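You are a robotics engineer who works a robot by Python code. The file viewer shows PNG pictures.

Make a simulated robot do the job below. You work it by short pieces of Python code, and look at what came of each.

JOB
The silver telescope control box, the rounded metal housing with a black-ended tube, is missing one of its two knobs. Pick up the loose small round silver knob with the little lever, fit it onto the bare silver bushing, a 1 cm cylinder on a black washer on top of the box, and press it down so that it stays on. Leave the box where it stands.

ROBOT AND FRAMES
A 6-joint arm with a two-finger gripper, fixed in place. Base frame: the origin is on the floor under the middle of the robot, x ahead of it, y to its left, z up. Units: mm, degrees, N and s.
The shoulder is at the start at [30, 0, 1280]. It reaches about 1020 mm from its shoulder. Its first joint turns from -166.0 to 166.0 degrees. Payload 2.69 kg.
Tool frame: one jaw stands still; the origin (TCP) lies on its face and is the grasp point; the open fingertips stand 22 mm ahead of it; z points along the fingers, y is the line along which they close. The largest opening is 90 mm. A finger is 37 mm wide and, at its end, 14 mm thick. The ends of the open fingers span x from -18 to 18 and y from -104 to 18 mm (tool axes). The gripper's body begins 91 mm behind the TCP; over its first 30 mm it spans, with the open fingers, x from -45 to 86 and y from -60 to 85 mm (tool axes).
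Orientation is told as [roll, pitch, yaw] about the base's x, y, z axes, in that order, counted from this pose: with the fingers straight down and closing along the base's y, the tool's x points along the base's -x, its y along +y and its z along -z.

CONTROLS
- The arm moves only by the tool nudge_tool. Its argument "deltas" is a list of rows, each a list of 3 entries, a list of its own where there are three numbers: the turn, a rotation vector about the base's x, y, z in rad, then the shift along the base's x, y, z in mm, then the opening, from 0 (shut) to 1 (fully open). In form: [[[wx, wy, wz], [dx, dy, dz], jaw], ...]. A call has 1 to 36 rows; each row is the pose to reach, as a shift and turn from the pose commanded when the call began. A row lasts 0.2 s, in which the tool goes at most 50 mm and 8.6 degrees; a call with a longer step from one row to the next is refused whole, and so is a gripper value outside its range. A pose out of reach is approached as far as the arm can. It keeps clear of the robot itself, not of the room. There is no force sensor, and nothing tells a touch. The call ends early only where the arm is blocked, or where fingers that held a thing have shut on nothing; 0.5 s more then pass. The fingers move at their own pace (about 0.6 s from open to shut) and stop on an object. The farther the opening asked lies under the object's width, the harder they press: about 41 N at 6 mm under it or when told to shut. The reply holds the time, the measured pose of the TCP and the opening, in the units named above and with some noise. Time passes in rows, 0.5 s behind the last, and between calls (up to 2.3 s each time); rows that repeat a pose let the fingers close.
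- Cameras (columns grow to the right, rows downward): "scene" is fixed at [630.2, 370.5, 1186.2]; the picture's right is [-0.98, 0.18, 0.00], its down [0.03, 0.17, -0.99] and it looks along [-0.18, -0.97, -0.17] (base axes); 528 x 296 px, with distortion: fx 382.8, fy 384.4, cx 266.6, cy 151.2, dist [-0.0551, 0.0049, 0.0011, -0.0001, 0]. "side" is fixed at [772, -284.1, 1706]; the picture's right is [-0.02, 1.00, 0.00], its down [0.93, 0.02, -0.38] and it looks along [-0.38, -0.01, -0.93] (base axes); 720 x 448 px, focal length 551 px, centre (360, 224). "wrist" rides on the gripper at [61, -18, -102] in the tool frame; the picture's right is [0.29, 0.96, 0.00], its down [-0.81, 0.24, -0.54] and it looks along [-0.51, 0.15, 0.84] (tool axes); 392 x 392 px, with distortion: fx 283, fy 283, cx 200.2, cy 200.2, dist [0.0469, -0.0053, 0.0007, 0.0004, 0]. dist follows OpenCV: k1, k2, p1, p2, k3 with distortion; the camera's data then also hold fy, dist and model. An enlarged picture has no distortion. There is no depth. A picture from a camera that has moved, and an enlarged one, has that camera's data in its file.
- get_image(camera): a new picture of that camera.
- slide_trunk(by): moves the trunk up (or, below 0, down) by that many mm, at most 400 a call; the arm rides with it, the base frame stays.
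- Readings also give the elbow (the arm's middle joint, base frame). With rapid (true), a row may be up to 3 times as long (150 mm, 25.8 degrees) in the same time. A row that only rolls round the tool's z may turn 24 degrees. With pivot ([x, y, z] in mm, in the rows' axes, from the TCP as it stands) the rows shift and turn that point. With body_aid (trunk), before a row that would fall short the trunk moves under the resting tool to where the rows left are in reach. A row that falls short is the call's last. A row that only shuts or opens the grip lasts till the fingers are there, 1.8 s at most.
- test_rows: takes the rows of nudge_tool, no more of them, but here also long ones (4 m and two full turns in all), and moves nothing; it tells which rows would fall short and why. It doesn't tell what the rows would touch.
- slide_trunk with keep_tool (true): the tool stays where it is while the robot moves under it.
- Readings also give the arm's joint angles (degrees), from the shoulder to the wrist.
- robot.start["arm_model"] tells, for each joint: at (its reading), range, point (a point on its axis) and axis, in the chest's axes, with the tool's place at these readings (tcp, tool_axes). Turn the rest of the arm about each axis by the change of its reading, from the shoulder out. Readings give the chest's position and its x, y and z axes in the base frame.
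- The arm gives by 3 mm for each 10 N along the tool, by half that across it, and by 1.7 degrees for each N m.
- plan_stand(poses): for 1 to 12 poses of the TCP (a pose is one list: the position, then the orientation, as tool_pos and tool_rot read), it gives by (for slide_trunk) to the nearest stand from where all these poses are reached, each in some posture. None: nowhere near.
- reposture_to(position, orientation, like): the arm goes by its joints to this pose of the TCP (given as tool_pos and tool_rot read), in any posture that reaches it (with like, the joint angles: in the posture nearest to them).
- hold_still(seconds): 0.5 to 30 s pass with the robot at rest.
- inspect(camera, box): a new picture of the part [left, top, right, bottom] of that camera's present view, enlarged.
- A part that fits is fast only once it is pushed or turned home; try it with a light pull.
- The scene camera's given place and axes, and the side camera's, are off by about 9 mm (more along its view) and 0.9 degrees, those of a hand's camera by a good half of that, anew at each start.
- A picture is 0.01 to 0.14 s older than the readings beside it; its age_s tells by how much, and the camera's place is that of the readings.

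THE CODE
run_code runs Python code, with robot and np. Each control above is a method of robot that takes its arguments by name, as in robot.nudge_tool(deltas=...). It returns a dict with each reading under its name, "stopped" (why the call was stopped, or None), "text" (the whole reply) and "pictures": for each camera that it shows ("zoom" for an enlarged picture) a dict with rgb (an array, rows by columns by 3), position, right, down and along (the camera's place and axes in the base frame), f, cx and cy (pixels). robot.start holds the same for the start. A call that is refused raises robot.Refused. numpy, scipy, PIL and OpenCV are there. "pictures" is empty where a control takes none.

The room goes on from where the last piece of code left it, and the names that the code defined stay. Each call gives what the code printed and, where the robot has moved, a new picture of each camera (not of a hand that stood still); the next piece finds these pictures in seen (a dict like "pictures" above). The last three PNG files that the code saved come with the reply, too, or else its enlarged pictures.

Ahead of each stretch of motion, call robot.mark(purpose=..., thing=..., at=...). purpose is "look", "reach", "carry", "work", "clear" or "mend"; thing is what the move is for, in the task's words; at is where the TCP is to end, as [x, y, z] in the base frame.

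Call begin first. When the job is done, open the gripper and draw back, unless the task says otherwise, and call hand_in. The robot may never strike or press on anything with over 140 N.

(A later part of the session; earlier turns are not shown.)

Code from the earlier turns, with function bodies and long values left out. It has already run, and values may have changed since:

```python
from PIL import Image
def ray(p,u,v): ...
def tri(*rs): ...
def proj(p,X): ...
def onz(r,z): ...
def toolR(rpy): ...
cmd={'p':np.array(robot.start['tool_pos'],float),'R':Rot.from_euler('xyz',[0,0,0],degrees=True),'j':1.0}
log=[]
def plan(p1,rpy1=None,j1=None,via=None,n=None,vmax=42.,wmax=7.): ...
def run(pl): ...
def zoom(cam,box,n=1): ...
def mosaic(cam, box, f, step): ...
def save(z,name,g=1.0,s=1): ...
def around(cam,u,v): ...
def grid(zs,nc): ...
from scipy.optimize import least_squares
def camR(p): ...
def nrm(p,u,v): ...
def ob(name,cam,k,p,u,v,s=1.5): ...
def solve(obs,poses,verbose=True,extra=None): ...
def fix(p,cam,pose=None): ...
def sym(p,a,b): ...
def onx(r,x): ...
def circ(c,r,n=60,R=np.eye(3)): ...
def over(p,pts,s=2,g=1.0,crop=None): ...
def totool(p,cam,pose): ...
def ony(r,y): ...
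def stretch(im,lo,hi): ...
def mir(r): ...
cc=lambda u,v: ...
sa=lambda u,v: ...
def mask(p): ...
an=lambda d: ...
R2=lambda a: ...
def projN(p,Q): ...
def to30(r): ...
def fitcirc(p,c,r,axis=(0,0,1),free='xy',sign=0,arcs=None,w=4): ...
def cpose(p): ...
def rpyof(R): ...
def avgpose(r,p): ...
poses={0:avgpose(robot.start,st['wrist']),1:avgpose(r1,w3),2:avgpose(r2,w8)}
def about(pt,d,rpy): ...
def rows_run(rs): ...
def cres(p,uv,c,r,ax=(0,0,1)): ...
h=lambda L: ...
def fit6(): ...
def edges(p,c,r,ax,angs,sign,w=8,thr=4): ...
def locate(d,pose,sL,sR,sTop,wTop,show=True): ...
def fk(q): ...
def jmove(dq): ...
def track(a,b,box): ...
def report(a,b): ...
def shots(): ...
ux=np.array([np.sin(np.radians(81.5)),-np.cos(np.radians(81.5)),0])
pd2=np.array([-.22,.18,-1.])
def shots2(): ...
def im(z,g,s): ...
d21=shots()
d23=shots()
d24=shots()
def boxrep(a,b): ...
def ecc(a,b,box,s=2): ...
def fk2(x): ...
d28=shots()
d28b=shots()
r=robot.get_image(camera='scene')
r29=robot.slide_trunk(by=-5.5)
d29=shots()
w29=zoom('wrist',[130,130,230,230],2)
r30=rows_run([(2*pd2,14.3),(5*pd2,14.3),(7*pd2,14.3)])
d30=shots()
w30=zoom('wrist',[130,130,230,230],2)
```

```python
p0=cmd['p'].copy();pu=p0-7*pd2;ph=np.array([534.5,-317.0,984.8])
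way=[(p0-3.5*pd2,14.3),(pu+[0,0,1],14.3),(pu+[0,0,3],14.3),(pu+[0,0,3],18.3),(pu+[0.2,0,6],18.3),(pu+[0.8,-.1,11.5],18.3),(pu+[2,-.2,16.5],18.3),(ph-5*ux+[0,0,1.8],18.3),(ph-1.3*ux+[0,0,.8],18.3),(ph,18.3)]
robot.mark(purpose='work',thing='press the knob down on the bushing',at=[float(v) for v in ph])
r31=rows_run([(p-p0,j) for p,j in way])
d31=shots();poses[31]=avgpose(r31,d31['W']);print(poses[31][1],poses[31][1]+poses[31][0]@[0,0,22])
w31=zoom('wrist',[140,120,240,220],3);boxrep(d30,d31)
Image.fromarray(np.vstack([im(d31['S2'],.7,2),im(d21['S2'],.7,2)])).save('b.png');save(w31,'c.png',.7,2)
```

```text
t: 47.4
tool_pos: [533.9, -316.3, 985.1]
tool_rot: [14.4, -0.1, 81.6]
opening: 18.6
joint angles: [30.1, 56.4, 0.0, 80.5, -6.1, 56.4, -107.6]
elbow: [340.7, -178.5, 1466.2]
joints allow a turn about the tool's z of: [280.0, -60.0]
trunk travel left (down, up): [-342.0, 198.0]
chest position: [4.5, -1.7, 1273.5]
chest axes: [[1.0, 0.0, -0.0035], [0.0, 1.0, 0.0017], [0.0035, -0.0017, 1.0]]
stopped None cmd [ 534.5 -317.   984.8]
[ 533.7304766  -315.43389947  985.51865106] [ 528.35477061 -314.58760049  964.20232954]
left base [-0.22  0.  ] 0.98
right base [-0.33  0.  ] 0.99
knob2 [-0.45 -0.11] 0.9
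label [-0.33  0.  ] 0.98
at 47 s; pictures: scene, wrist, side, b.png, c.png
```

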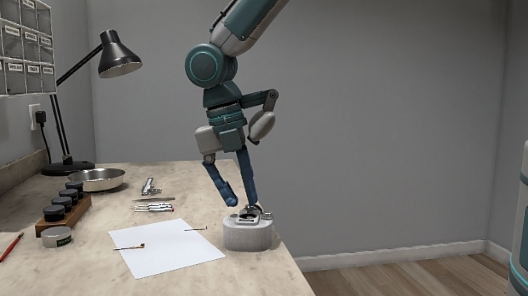

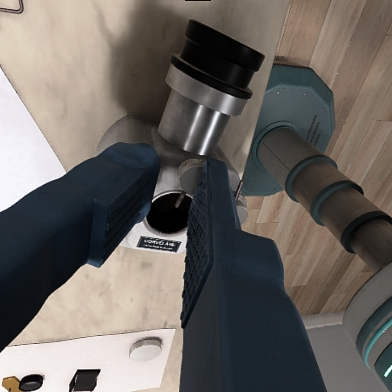

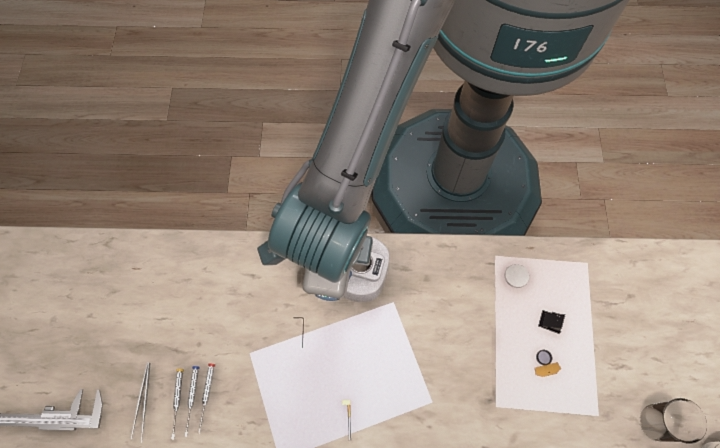

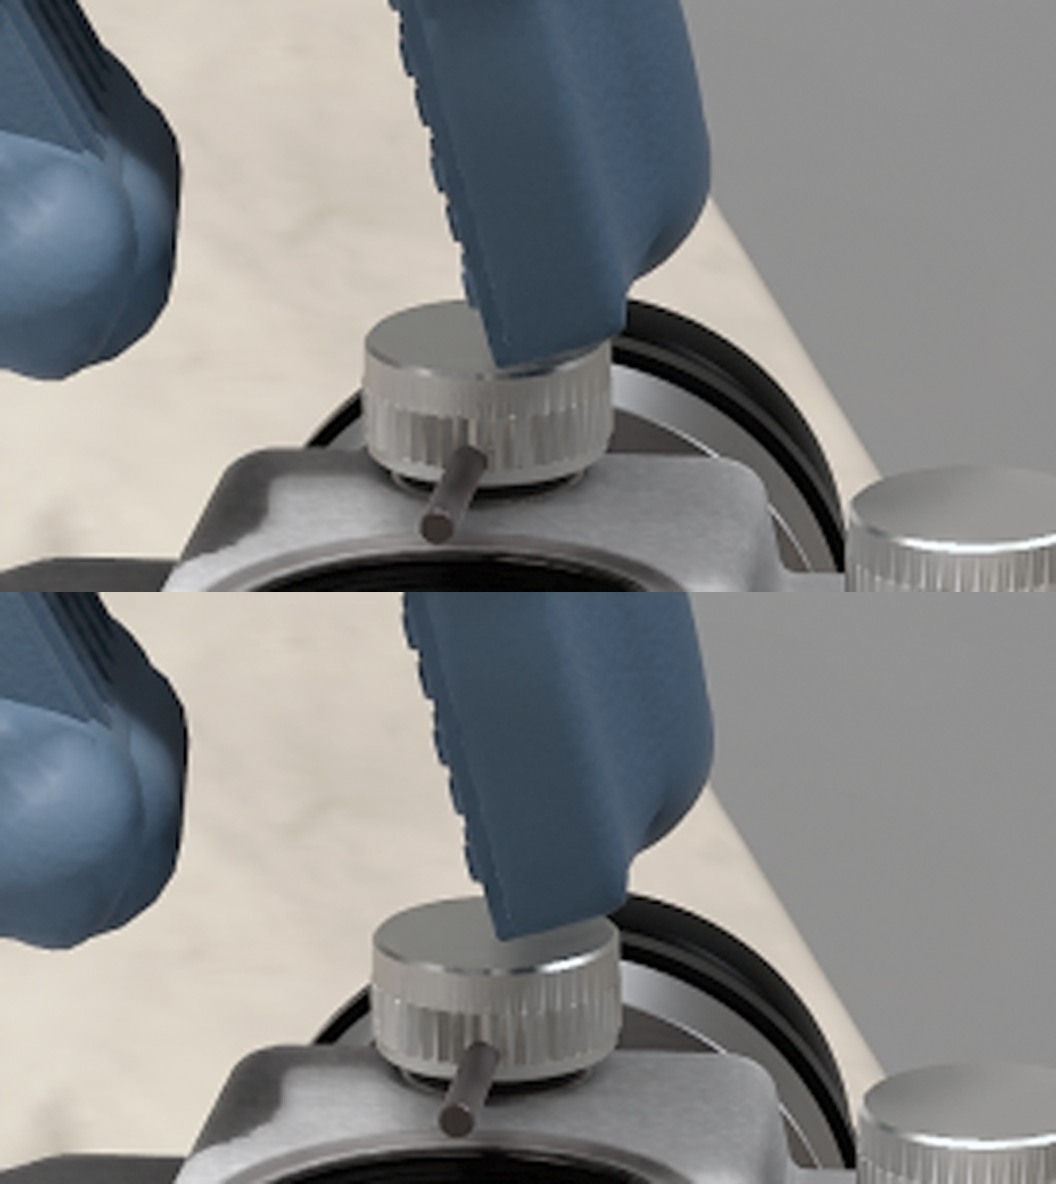

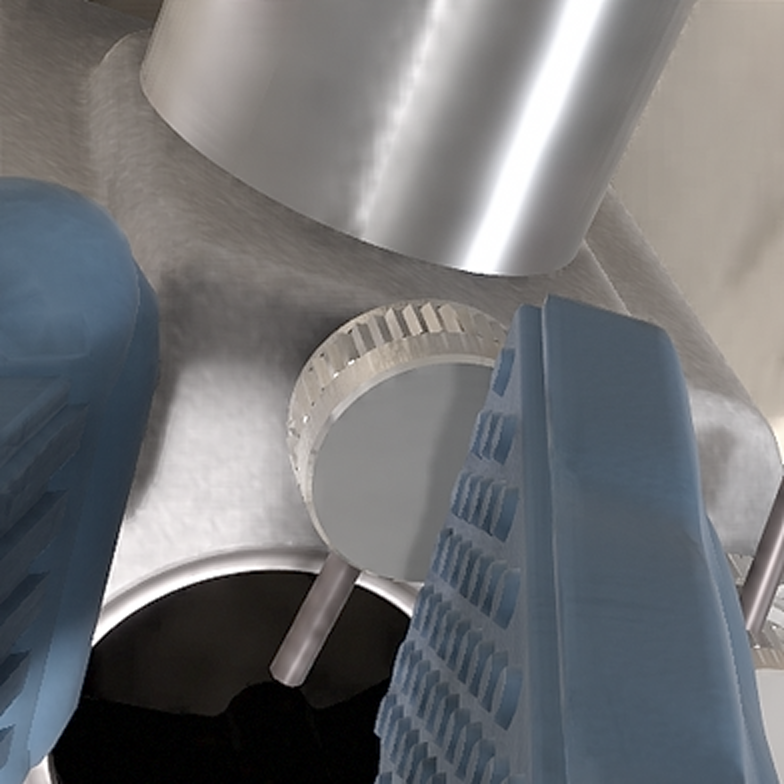

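```python
p_hov=cmd['p'].copy()
a=np.array([-0.2,0,-3.8])
robot.mark(purpose='work',thing='press the knob down on the bushing',at=[float(v) for v in cmd['p']+a+20*pd2])
r32=rows_run([(a*.4,18.3),(a+.5*pd2,18.3),(a+4*pd2,18.3),(a+8.5*pd2,18.3),(a+13*pd2,18.3),(a+17.5*pd2,18.3),(a+20*pd2,18.3)])
d32=shots();poses[32]=avgpose(r32,d32['W']);print(poses[32][1],poses[32][1]+poses[32][0]@[0,0,22])
boxrep(d31,d32)
save(d32['S'],'a.png',.8,2);save(d32['S2'],'b.png',.7,2)
```

```text
t: 48.9
tool_pos: [533.3, -316.5, 981.1]
tool_rot: [13.7, 0.3, 81.5]
opening: 18.6
joint angles: [30.0, 57.1, 0.0, 80.0, -6.4, 55.7, -107.3]
elbow: [342.5, -181.4, 1463.7]
joints allow a turn about the tool's z of: [280.0, -60.0]
trunk travel left (down, up): [-342.0, 198.0]
chest position: [-0.1, -1.1, 1274.2]
chest axes: [[1.0, -0.0001, -0.0006], [0.0001, 1.0, 0.0004], [0.0006, -0.0004, 1.0]]
stopped None cmd [ 529.9 -313.4  961. ]
[ 533.63804605 -316.5693318   981.10092095] [ 528.47587424 -315.93119606  959.72465456]
left base [0. 0.] 0.99
right base [0. 0.] 1.0
knob2 [0. 0.] 1.0
label [0. 0.] 1.0
at 49 s; pictures: scene, wrist, side, a.png, b.png
```

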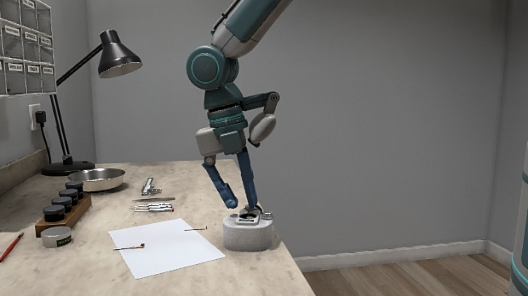

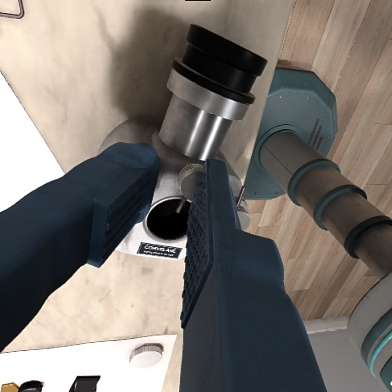

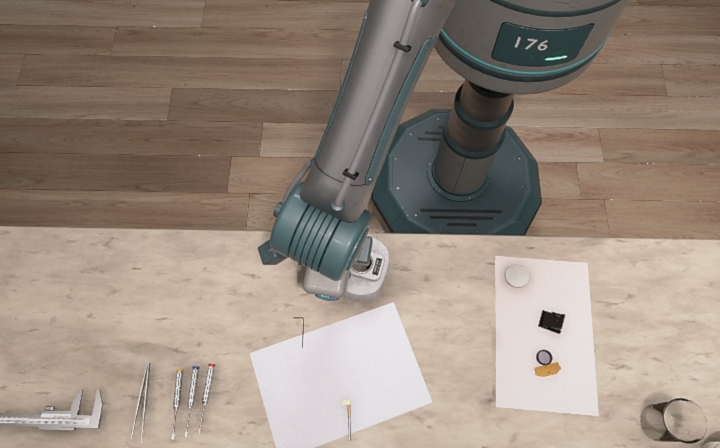

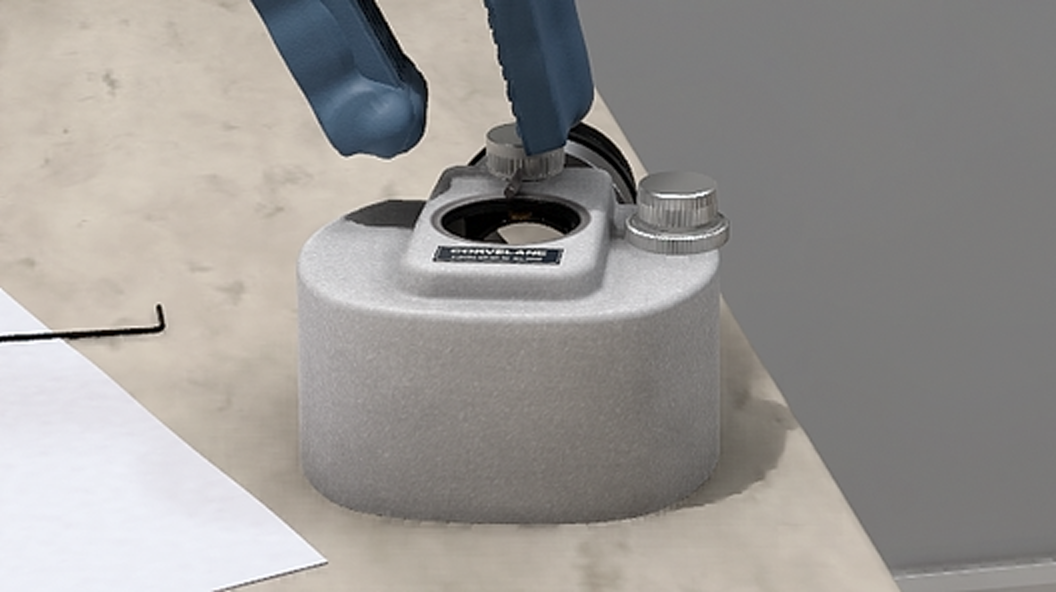

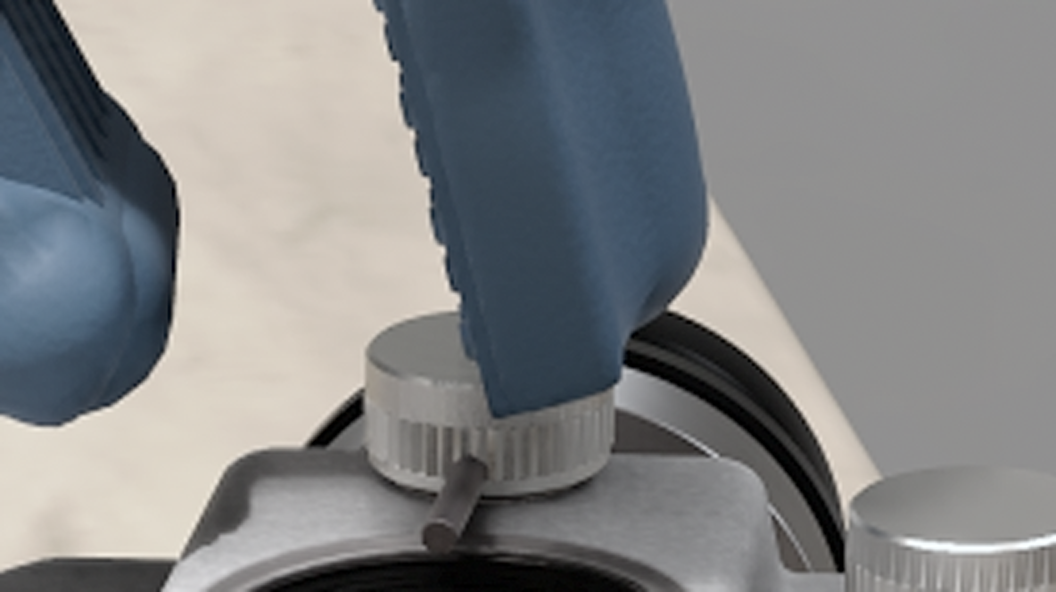

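```python
p0=cmd['p'].copy();g=np.array([522.7,-316.0,973.8]);ph=p_hov+[-.3,0,0]
way=[(p0-4*pd2,18.3),(p0-12*pd2,18.3),(p0-20*pd2,18.3),(ph,18.3),(ph-5*ux+[0,0,1],21.6),(ph-10.5*ux+[0,0,0],21.6),(g+[0,0,8],21.6),(g+[0,0,2.7],21.6),(g,21.6)]
robot.mark(purpose='reach',thing='knob on the bushing, for a light pull',at=[float(v) for v in g])
r33=rows_run([(p-p0,j) for p,j in way])
d33=shots();poses[33]=avgpose(r33,d33['W']);print(poses[33][1],poses[33][1]+poses[33][0]@[0,0,22])
boxrep(d31,d33)
Image.fromarray(np.vstack([im(d24['S2'],.7,2)[200:],im(d33['S2'],.7,2)[200:]])).save('b.png');w33=zoom('wrist',[130,130,230,230],3);save(w33,'c.png',.7,2)
```

```text
t: 51.0
tool_pos: [523.2, -314.8, 975.4]
tool_rot: [13.9, 0.0, 81.4]
opening: 21.5
joint angles: [30.5, 56.0, 0.0, 83.3, -6.4, 53.6, -107.6]
elbow: [338.0, -179.1, 1468.2]
joints allow a turn about the tool's z of: [280.0, -60.0]
trunk travel left (down, up): [-342.0, 198.0]
chest position: [5.2, -2.8, 1273.2]
chest axes: [[1.0, 0.0, -0.0035], [0.0, 1.0, 0.0018], [0.0035, -0.0018, 1.0]]
stopped None cmd [ 522.7 -316.   973.8]
[ 522.42582324 -313.60269425  975.79789665] [ 517.18197551 -312.81603137  954.44647462]
left base [0. 0.] 1.0
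right base [0. 0.] 1.0
knob2 [0. 0.] 0.97
label [0. 0.] 0.99
at 51 s; pictures: scene, wrist, side, b.png, c.png
```

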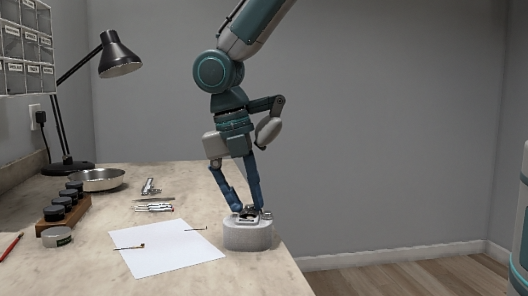

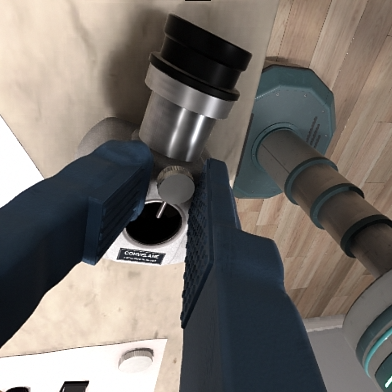

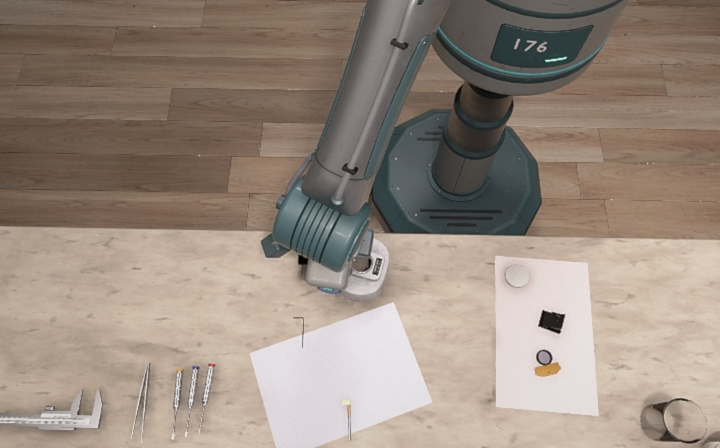

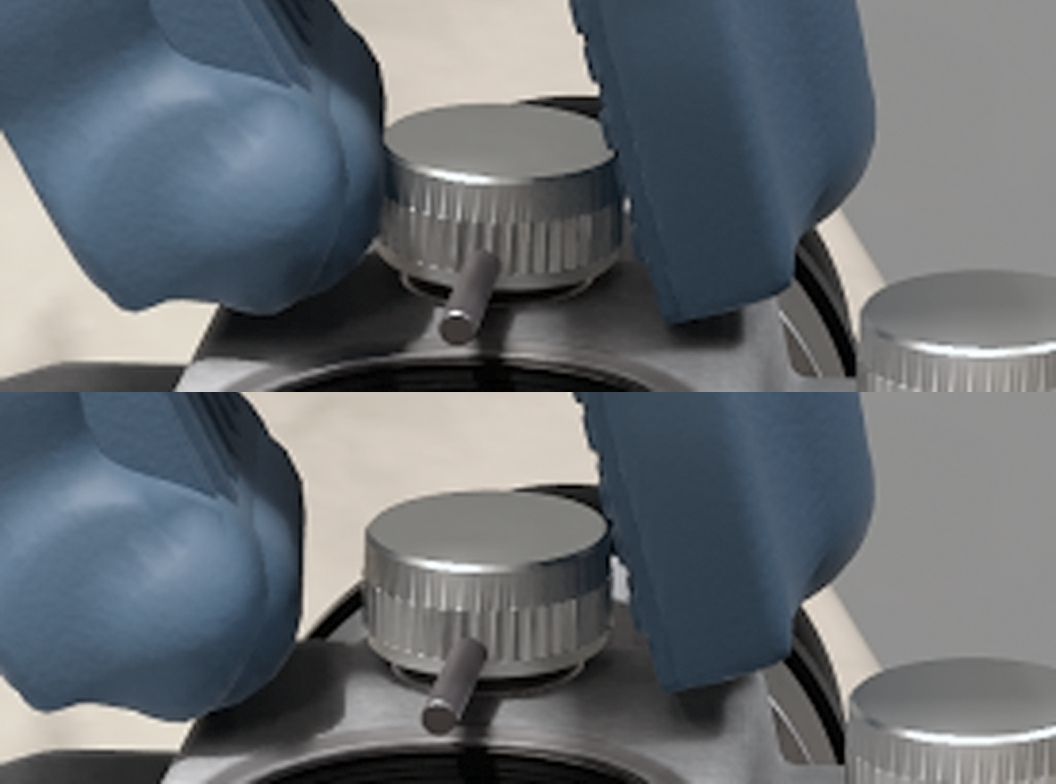

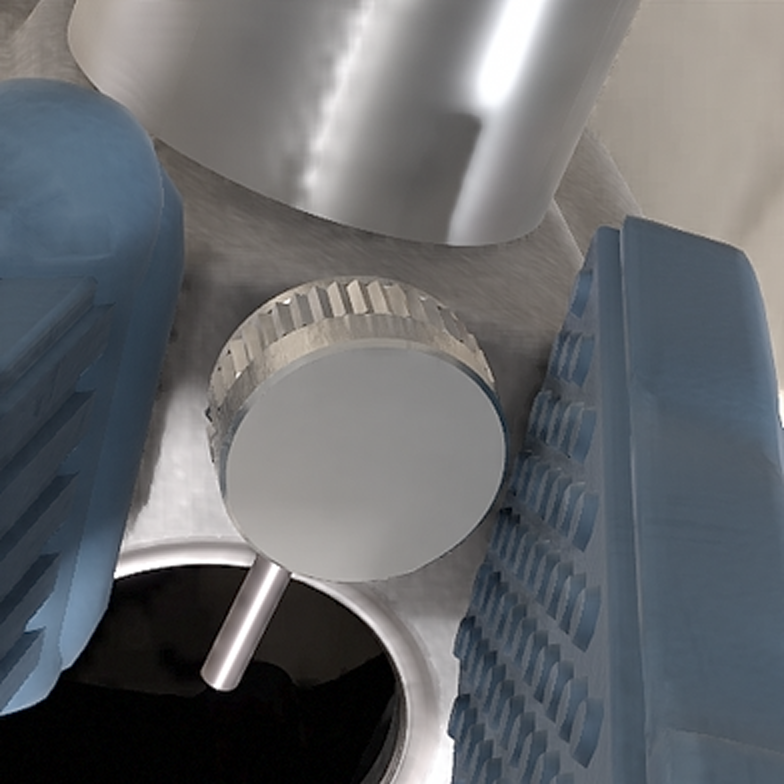

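```python
a=0.3*ux+[0,0,-1.5]
robot.mark(purpose='work',thing='light pull on the knob',at=[float(v) for v in cmd['p']+a])
r34=rows_run([(a*.5,21.6),(a,15.8),(a,15.8)])
d34=shots();poses[34]=avgpose(r34,d34['W']);print(poses[34][1])
boxrep(d33,d34)
Image.fromarray(np.vstack([im(d33['S2'],.7,2)[200:],im(d34['S2'],.7,2)[200:]])).save('b.png');w34=zoom('wrist',[130,130,230,230],3);save(w34,'c.png',.7,2)
def krep(a,b):
    for n,box in (('knob top',(410,285,560,330)),('knob front L',(385,350,460,480)),('knob front R',(510,350,590,480)),('lever',(412,495,465,548)),('hole rim',(300,550,680,590)),('knob2',(860,460,1050,585))):
        try: d,c=ecc(a['S2'],b['S2'],box);print(n,(d*723/a['S2']['f']).round(2),c)
        except Exception as e: print(n,'fail')
    d,s=track(a['S2'],b['S2'],(560,60,890,280));print('fixed finger',(d/2*723/a['S2']['f']).round(2),round(s,2))
krep(d33,d34)
```

```text
t: 51.9
tool_pos: [521.8, -315.9, 973.8]
tool_rot: [14.0, 0.0, 81.4]
opening: 15.6
joint angles: [30.5, 56.3, 0.0, 82.9, -6.4, 53.7, -107.7]
elbow: [338.0, -183.2, 1466.2]
joints allow a turn about the tool's z of: [280.0, -60.0]
trunk travel left (down, up): [-342.0, 198.0]
chest position: [4.8, -2.8, 1273.2]
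chest axes: [[1.0, 0.0, -0.0032], [0.0, 1.0, 0.0018], [0.0032, -0.0018, 1.0]]
stopped None cmd [ 523.   -316.04  972.3 ]
[ 522.14747301 -315.08698491  974.08398768]
left base [0. 0.] 0.99
right base [0. 0.] 1.0
knob2 [0.11 0.  ] 0.98
label [0. 0.] 0.99
knob top [-0.32  0.09] 0.991
knob front L [ 0.2  -0.01] 0.917
knob front R [0.13 0.24] 0.951
lever [0.22 0.02] 0.914
hole rim [0.08 0.08] 0.922
knob2 [0.05 0.  ] 0.997
fixed finger [-0.56  0.91] 0.98
at 52 s; pictures: scene, wrist, side, b.png, c.png
```

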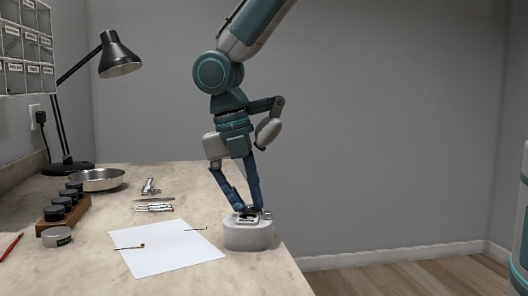

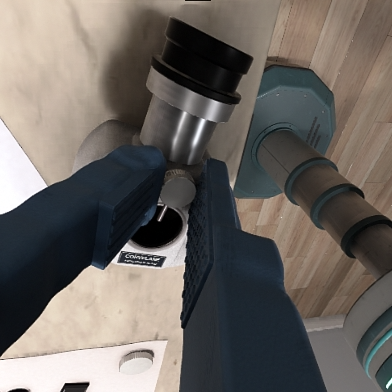

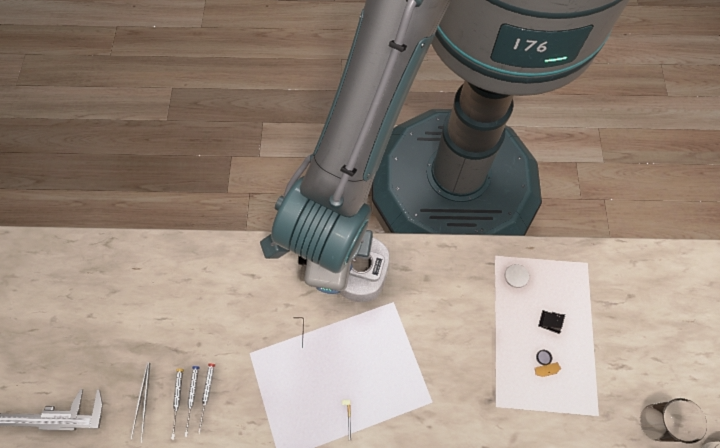

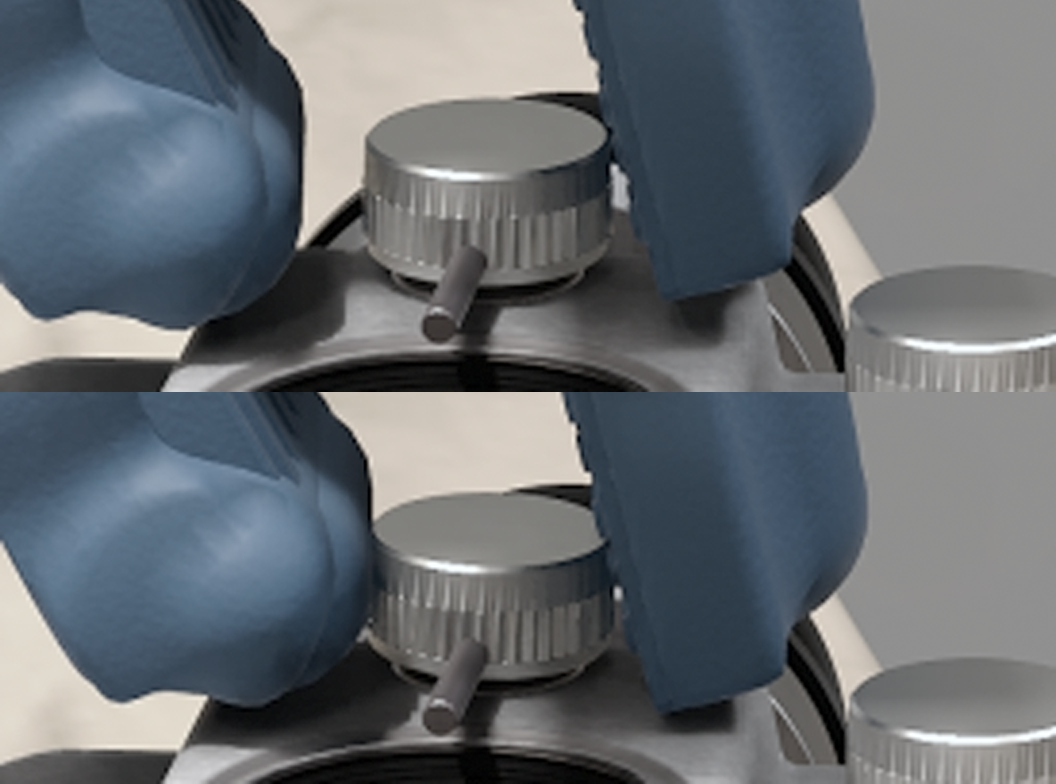

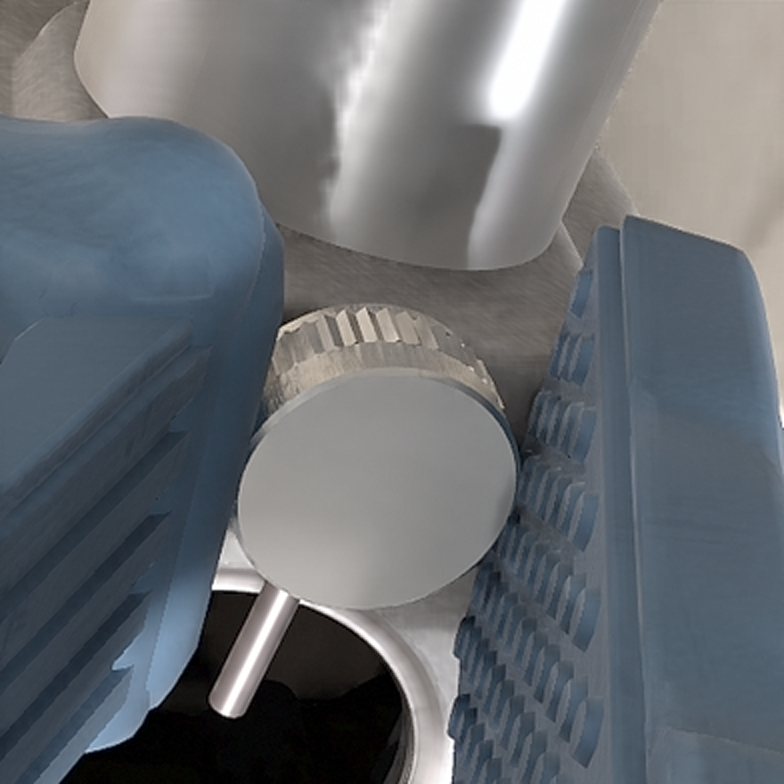

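```python
robot.mark(purpose='work',thing='light pull on the knob',at=[float(v) for v in cmd['p']+[0,0,3]])
r35=rows_run([([0,0,.8],15.8),([0,0,1.6],15.8),([0,0,2.3],15.8),([0,0,3.0],15.8)])
d35=shots();poses[35]=avgpose(r35,d35['W']);print(poses[35][1])
boxrep(d34,d35);krep(d33,d35)
Image.fromarray(np.vstack([im(d34['S2'],.7,2)[200:],im(d35['S2'],.7,2)[200:]])).save('b.png');w35=zoom('wrist',[130,130,230,230],3);save(w35,'c.png',.7,2)
```

```text
t: 53.3
tool_pos: [522.3, -315.1, 976.5]
tool_rot: [14.0, -0.1, 81.4]
opening: 15.6
joint angles: [30.6, 56.0, 0.0, 83.1, -6.4, 53.9, -107.7]
elbow: [338.4, -179.5, 1467.1]
joints allow a turn about the tool's z of: [280.0, -60.0]
trunk travel left (down, up): [-342.0, 198.0]
chest position: [5.1, -2.7, 1273.2]
chest axes: [[1.0, 0.0, -0.0034], [0.0, 1.0, 0.0018], [0.0034, -0.0018, 1.0]]
stopped None cmd [ 523.   -316.04  975.3 ]
[ 522.59040792 -314.7803547   976.84392025]
left base [0.11 0.11] 0.99
right base [0.33 0.11] 0.98
knob2 [0.33 0.11] 0.91
label [0.11 0.11] 0.96
knob top fail
knob front L [0.25 0.14] 0.348
knob front R [ 0.35 -1.44] 0.932
lever fail
hole rim [0.4  0.19] 0.924
knob2 [0.29 0.14] 0.987
fixed finger [-0.18 -0.81] 1.0
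at 53 s; pictures: scene, wrist, side, b.png, c.png
```

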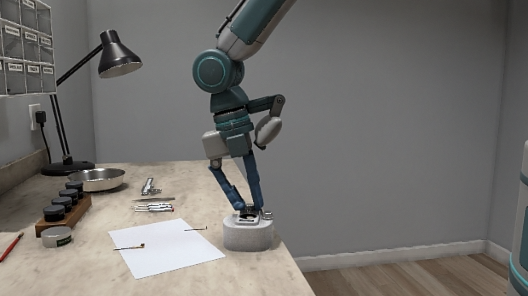

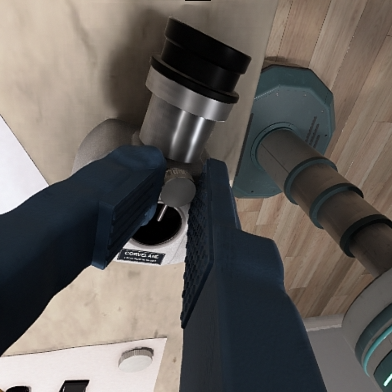

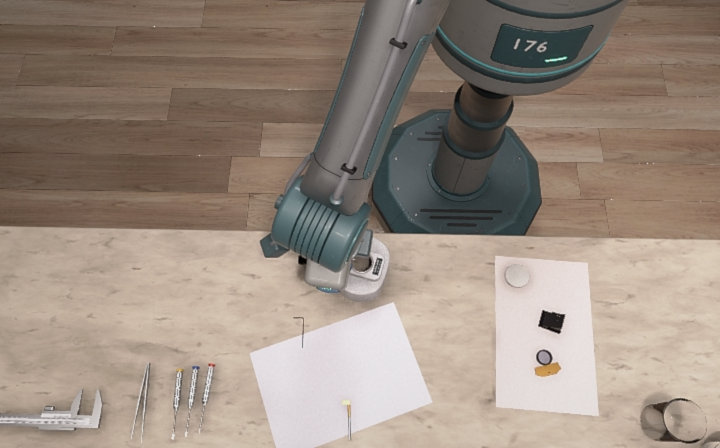

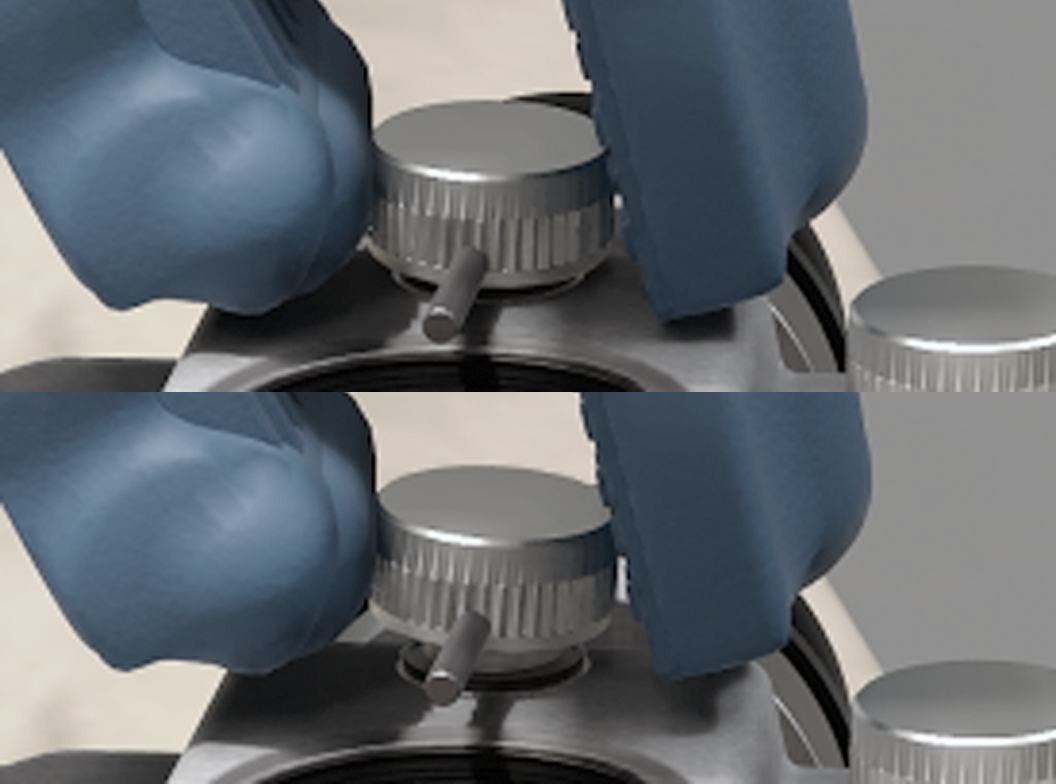

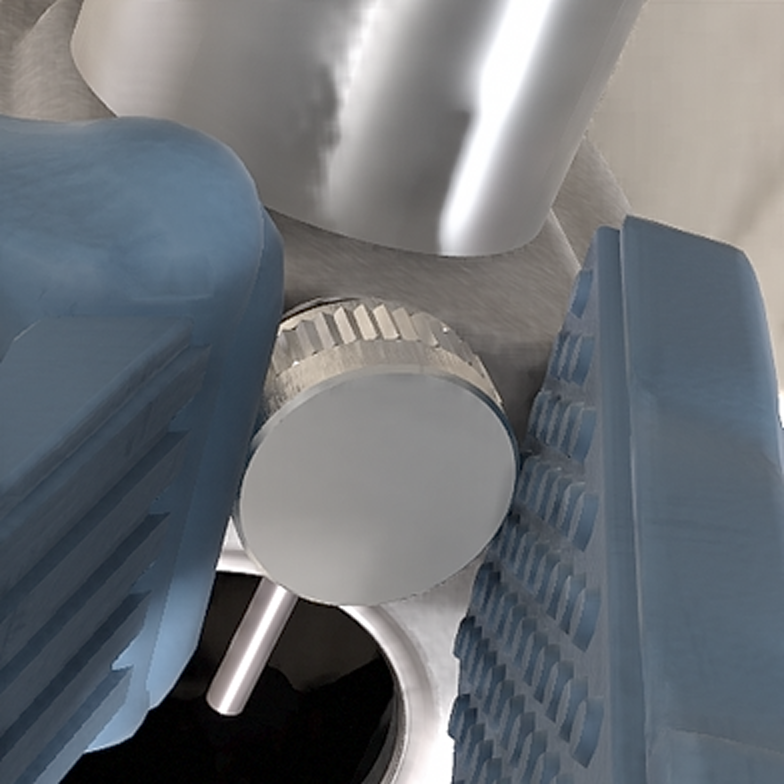

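```python
def body(n=6): return dict(A=zoom('scene',[470,130,528,190],n),B=zoom('scene',[470,225,528,290],n),C=zoom('side',[490,15,610,90],n),D=zoom('side',[420,80,540,155],n))
b35=body()
Image.fromarray(np.hstack([im(b35['A'],1,1),im(b35['B'],1,1)])).save('a.png');Image.fromarray(np.vstack([im(b35['C'],1,1),im(b35['D'],1,1)])).save('b.png')
Image.fromarray(np.vstack([np.hstack([im(d['S2'],.7,4)[560:1140,700:1280] for d in row]) for row in ((d21,d23),(d31,d33))])).save('c.png')
print(b35['A']['f'],b35['C']['f'])
```

```text
1848.2 3289.8
at 53 s; pictures: a.png, b.png, c.png
```

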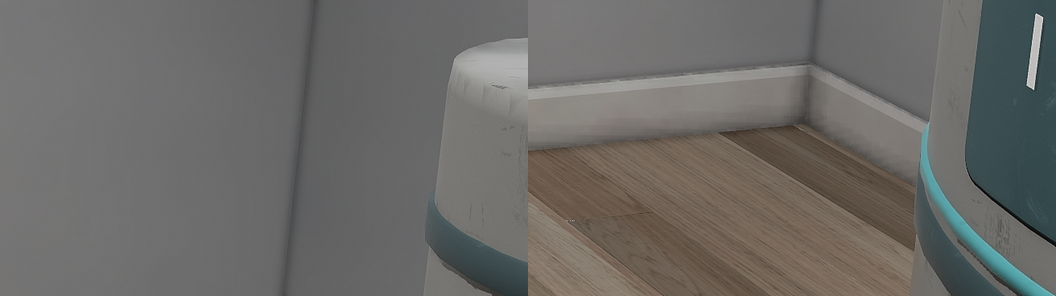

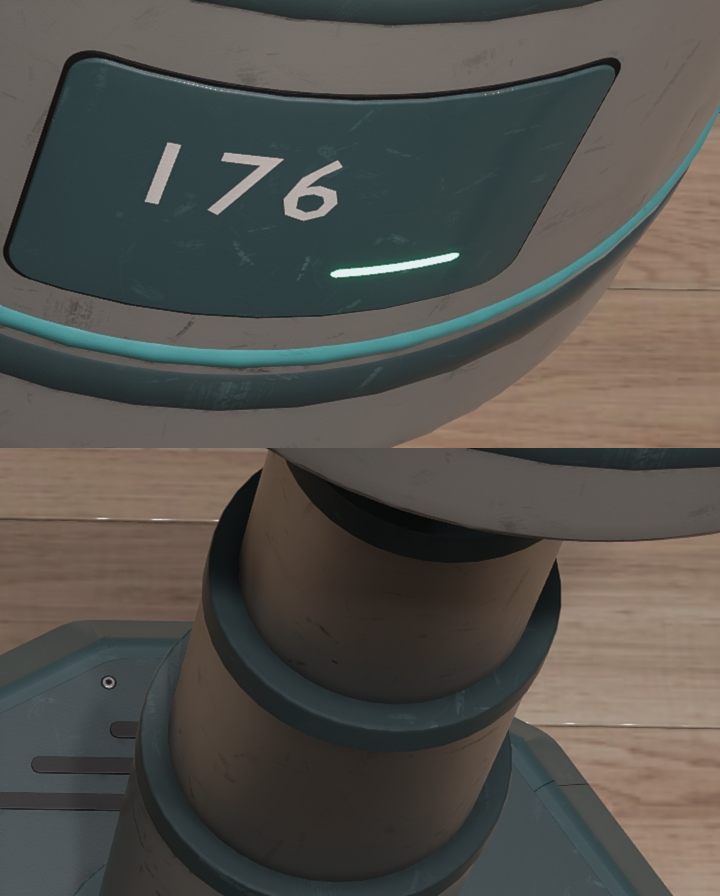

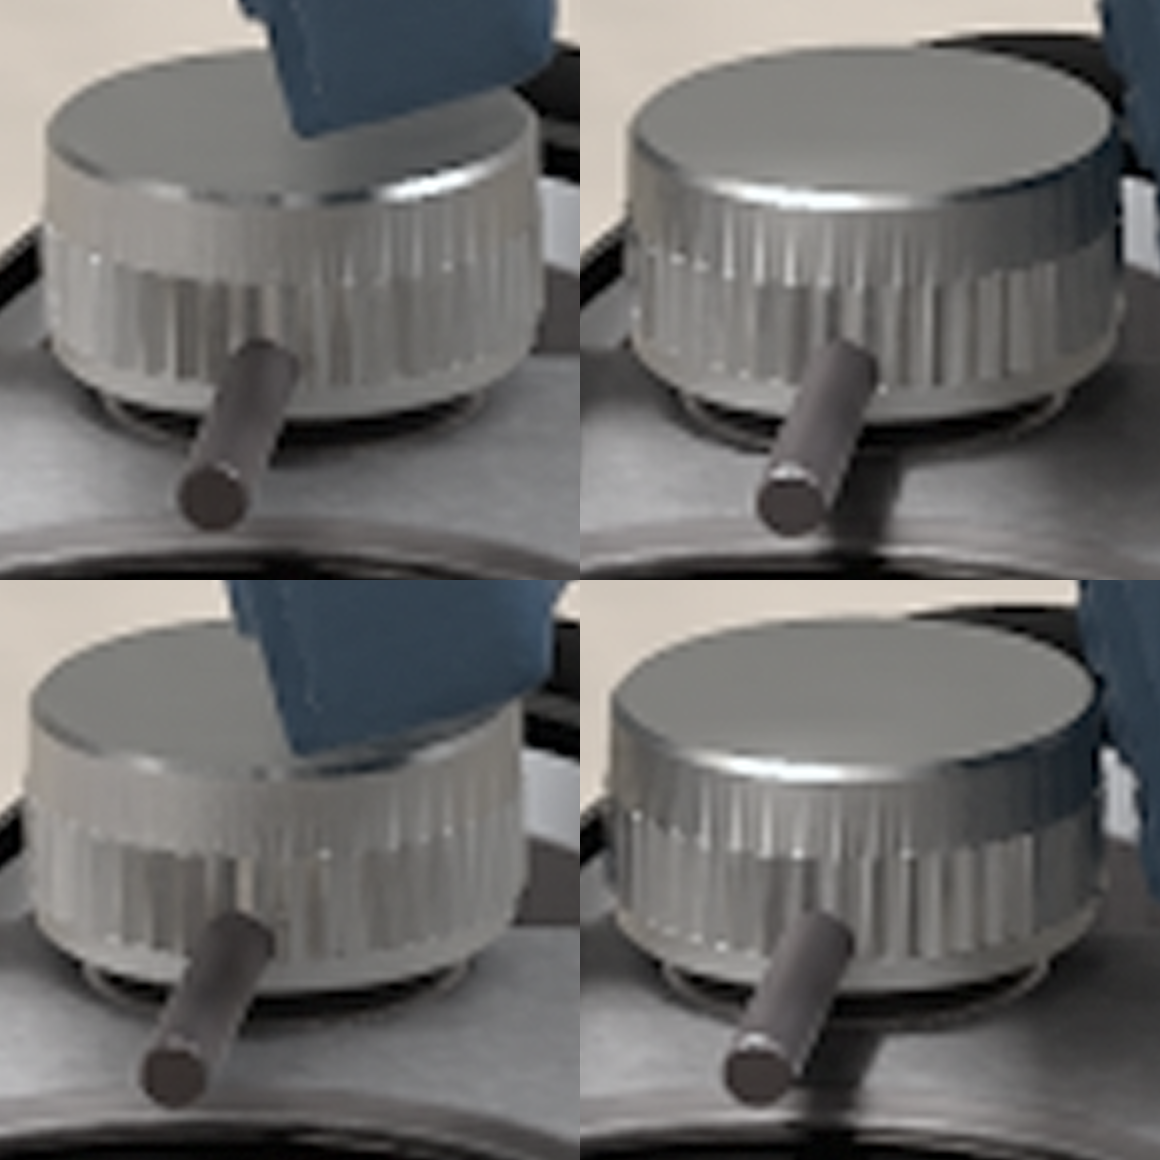

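```python
robot.mark(purpose='mend',thing='lift the freed knob clear of the bushing',at=[float(v) for v in cmd['p']+[0,0,50]])
r36=robot.slide_trunk(by=50);print(r36['text']);cmd['p']=cmd['p']+[0,0,50]
w36=zoom('wrist',[130,130,230,230],3)
print('knob in hand',ecc(w35,w36,(290,310,510,420)))
b36=dict(B=zoom('scene',[470,185,528,250],6),C=zoom('side',[490,0,610,75],6))
d36=shots();boxrep(d35,d36)
Image.fromarray(im(b36['B'],1,1)).save('a.png');Image.fromarray(im(b36['C'],1,1)).save('b.png');save(zoom('scene',[215,165,290,220],3),'c.png',.8,2)
```

```text
t: 54.5
tool_pos: [523.5, -315.2, 1026.0]
tool_rot: [14.0, -0.1, 81.4]
opening: 15.6
joint angles: [30.5, 56.0, 0.0, 83.1, -6.4, 53.9, -107.7]
elbow: [339.2, -182.5, 1515.9]
trunk travel left (down, up): [-392.0, 148.0]
chest position: [3.6, -1.9, 1321.8]
chest axes: [[1.0, 0.0, -0.0035], [0.0, 1.0, 0.0019], [0.0035, -0.0019, 1.0]]
knob in hand (array([-9.895508 ,  3.3925323], dtype=float32), 0.384)
left base [0. 0.] 0.99
right base [-0.11  0.  ] 0.99
knob2 [ 0.   -0.11] 0.91
label [0. 0.] 0.98
at 55 s; pictures: scene, wrist, side, a.png, b.png, c.png
```

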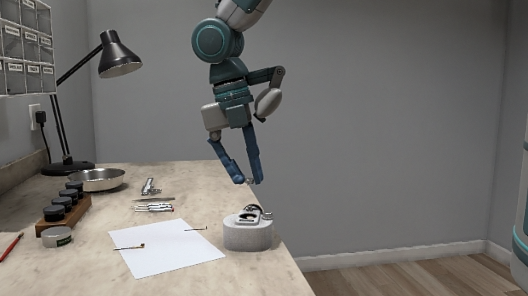

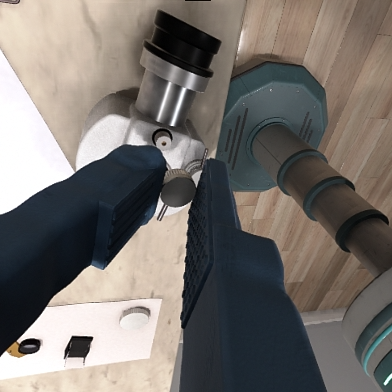

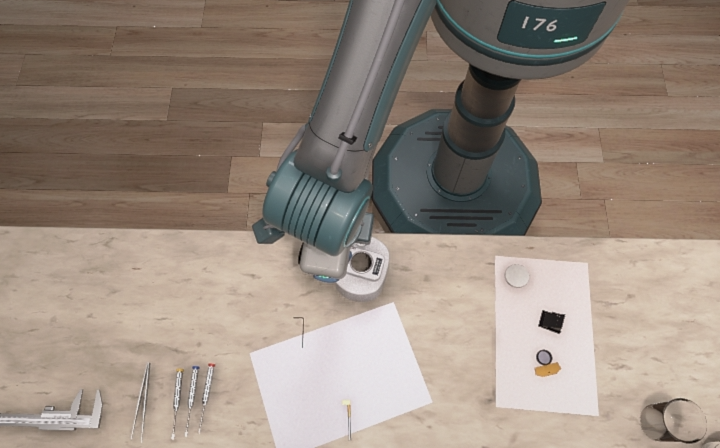

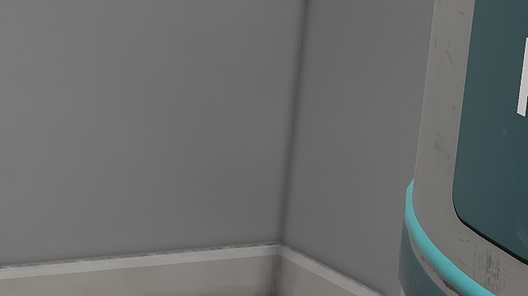

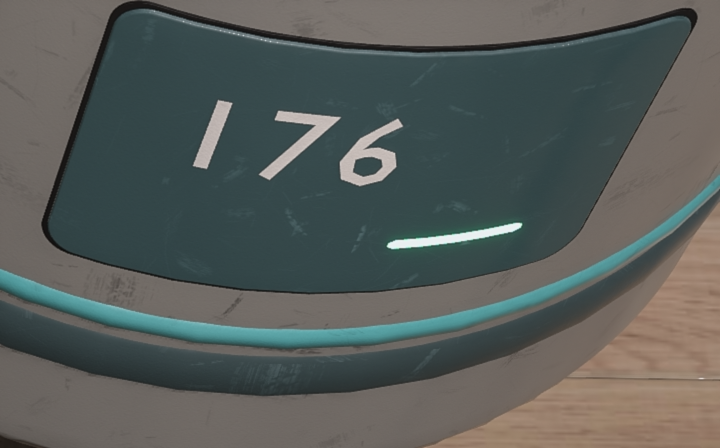

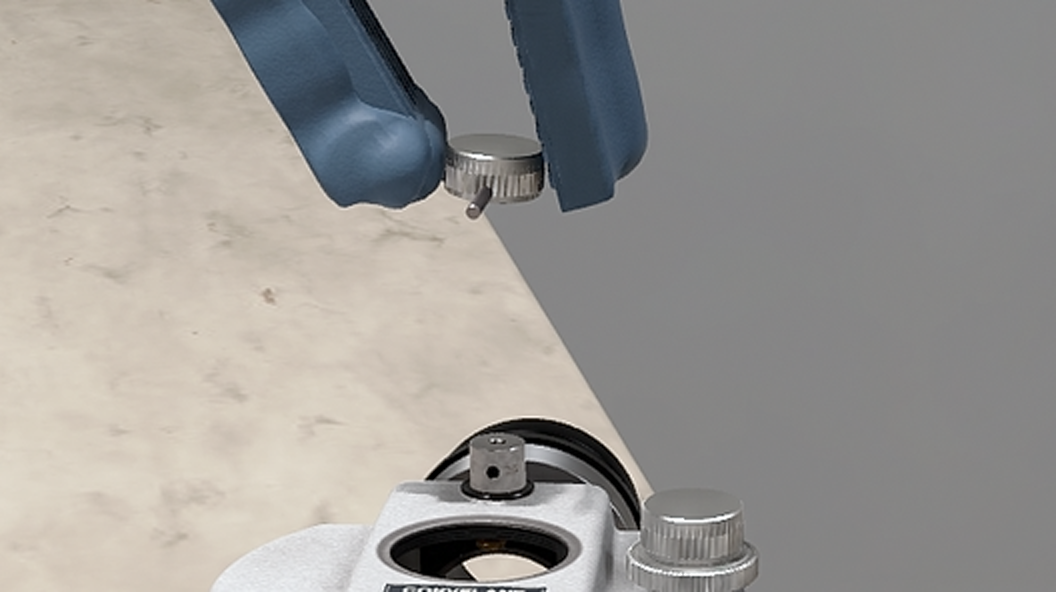

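```python
def trunk(by,purpose,thing):
    robot.mark(purpose=purpose,thing=thing,at=[float(v) for v in cmd['p']+[0,0,by]])
    r=robot.slide_trunk(by=by);cmd['p']=cmd['p']+[0,0,by]
    print(r['t'],r['tool_pos'],r['opening'],r['joint angles'],r['chest position'],r['chest axes'][2],r['stopped'])
    d=shots();d['w']=zoom('wrist',[130,130,230,230],3);d['b']=body();d['r']=r;return d
Bs=fix(b35['B'],'scene');Cs=fix(b35['C'],'side')
P1=tri(ray(Bs,1035-528,51),ray(Cs,162,173));print(P1)
P1=P1[0]
def bodyd(b):
    d1,c1_=ecc(b35['B'],b['B'],(420,8,524,230),1);d1b,_=ecc(b35['B'],b['B'],(490,6,524,105),1);d2,c2_=ecc(b35['C'],b['C'],(60,90,290,250),1)
    f=lambda x:np.r_[proj(Bs,P1+x)-proj(Bs,P1)-d1b,proj(Cs,P1+x)-proj(Cs,P1)-d2]
    s=least_squares(f,np.zeros(3)+.01);print('torso shift',s.x.round(3),s.fun.round(2),d1.round(2),d1b.round(2),d2.round(2));return s.x
def state(d,ref=None):
    ref=ref or d35;sc=723/d['S2']['f']/2
    bodyd(d['b'])
    for n,box in (('knob',(385,265,600,450)),('fixed',(620,60,890,300)),('moving',(60,200,360,440)),('box',(860,465,1050,585))):
        v,s=track(ref['S2'],d['S2'],box);print(n,(v*sc*[1,1/.95]).round(2),round(s,2))
    Image.fromarray(np.vstack([im(ref['S2'],.7,2)[200:],im(d['S2'],.7,2)[200:]])).save('b.png');save(d['w'],'c.png',.7,2)
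d37=trunk(-50.5,'mend','knob onto the bare silver bushing again');state(d37)
```

```text
(array([169.99722409, -42.49829274, 979.16995296]), [array([-0.1,  0.1,  0.1]), array([ 0.1, -0.1, -0.1])])
55.9 [522.4, -314.5, 975.2] 15.6 [30.6, 55.9, 0.0, 83.2, -6.4, 53.9, -107.7] [5.4, -1.8, 1272.0] [0.0033, -0.0018, 1.0] None
torso shift [-0.114 -0.001 -1.448] [-0.1   0.09  0.05 -0.11] [-0.13  4.15] [-0.16  4.3 ] [-1.51  3.36]
knob [ 0.25 -0.26] 0.97
fixed [ 0.28 -0.07] 1.0
moving [ 0.25 -0.11] 1.0
box [ 0.07 -0.04] 0.98
at 56 s; pictures: scene, wrist, side, b.png, c.png
```

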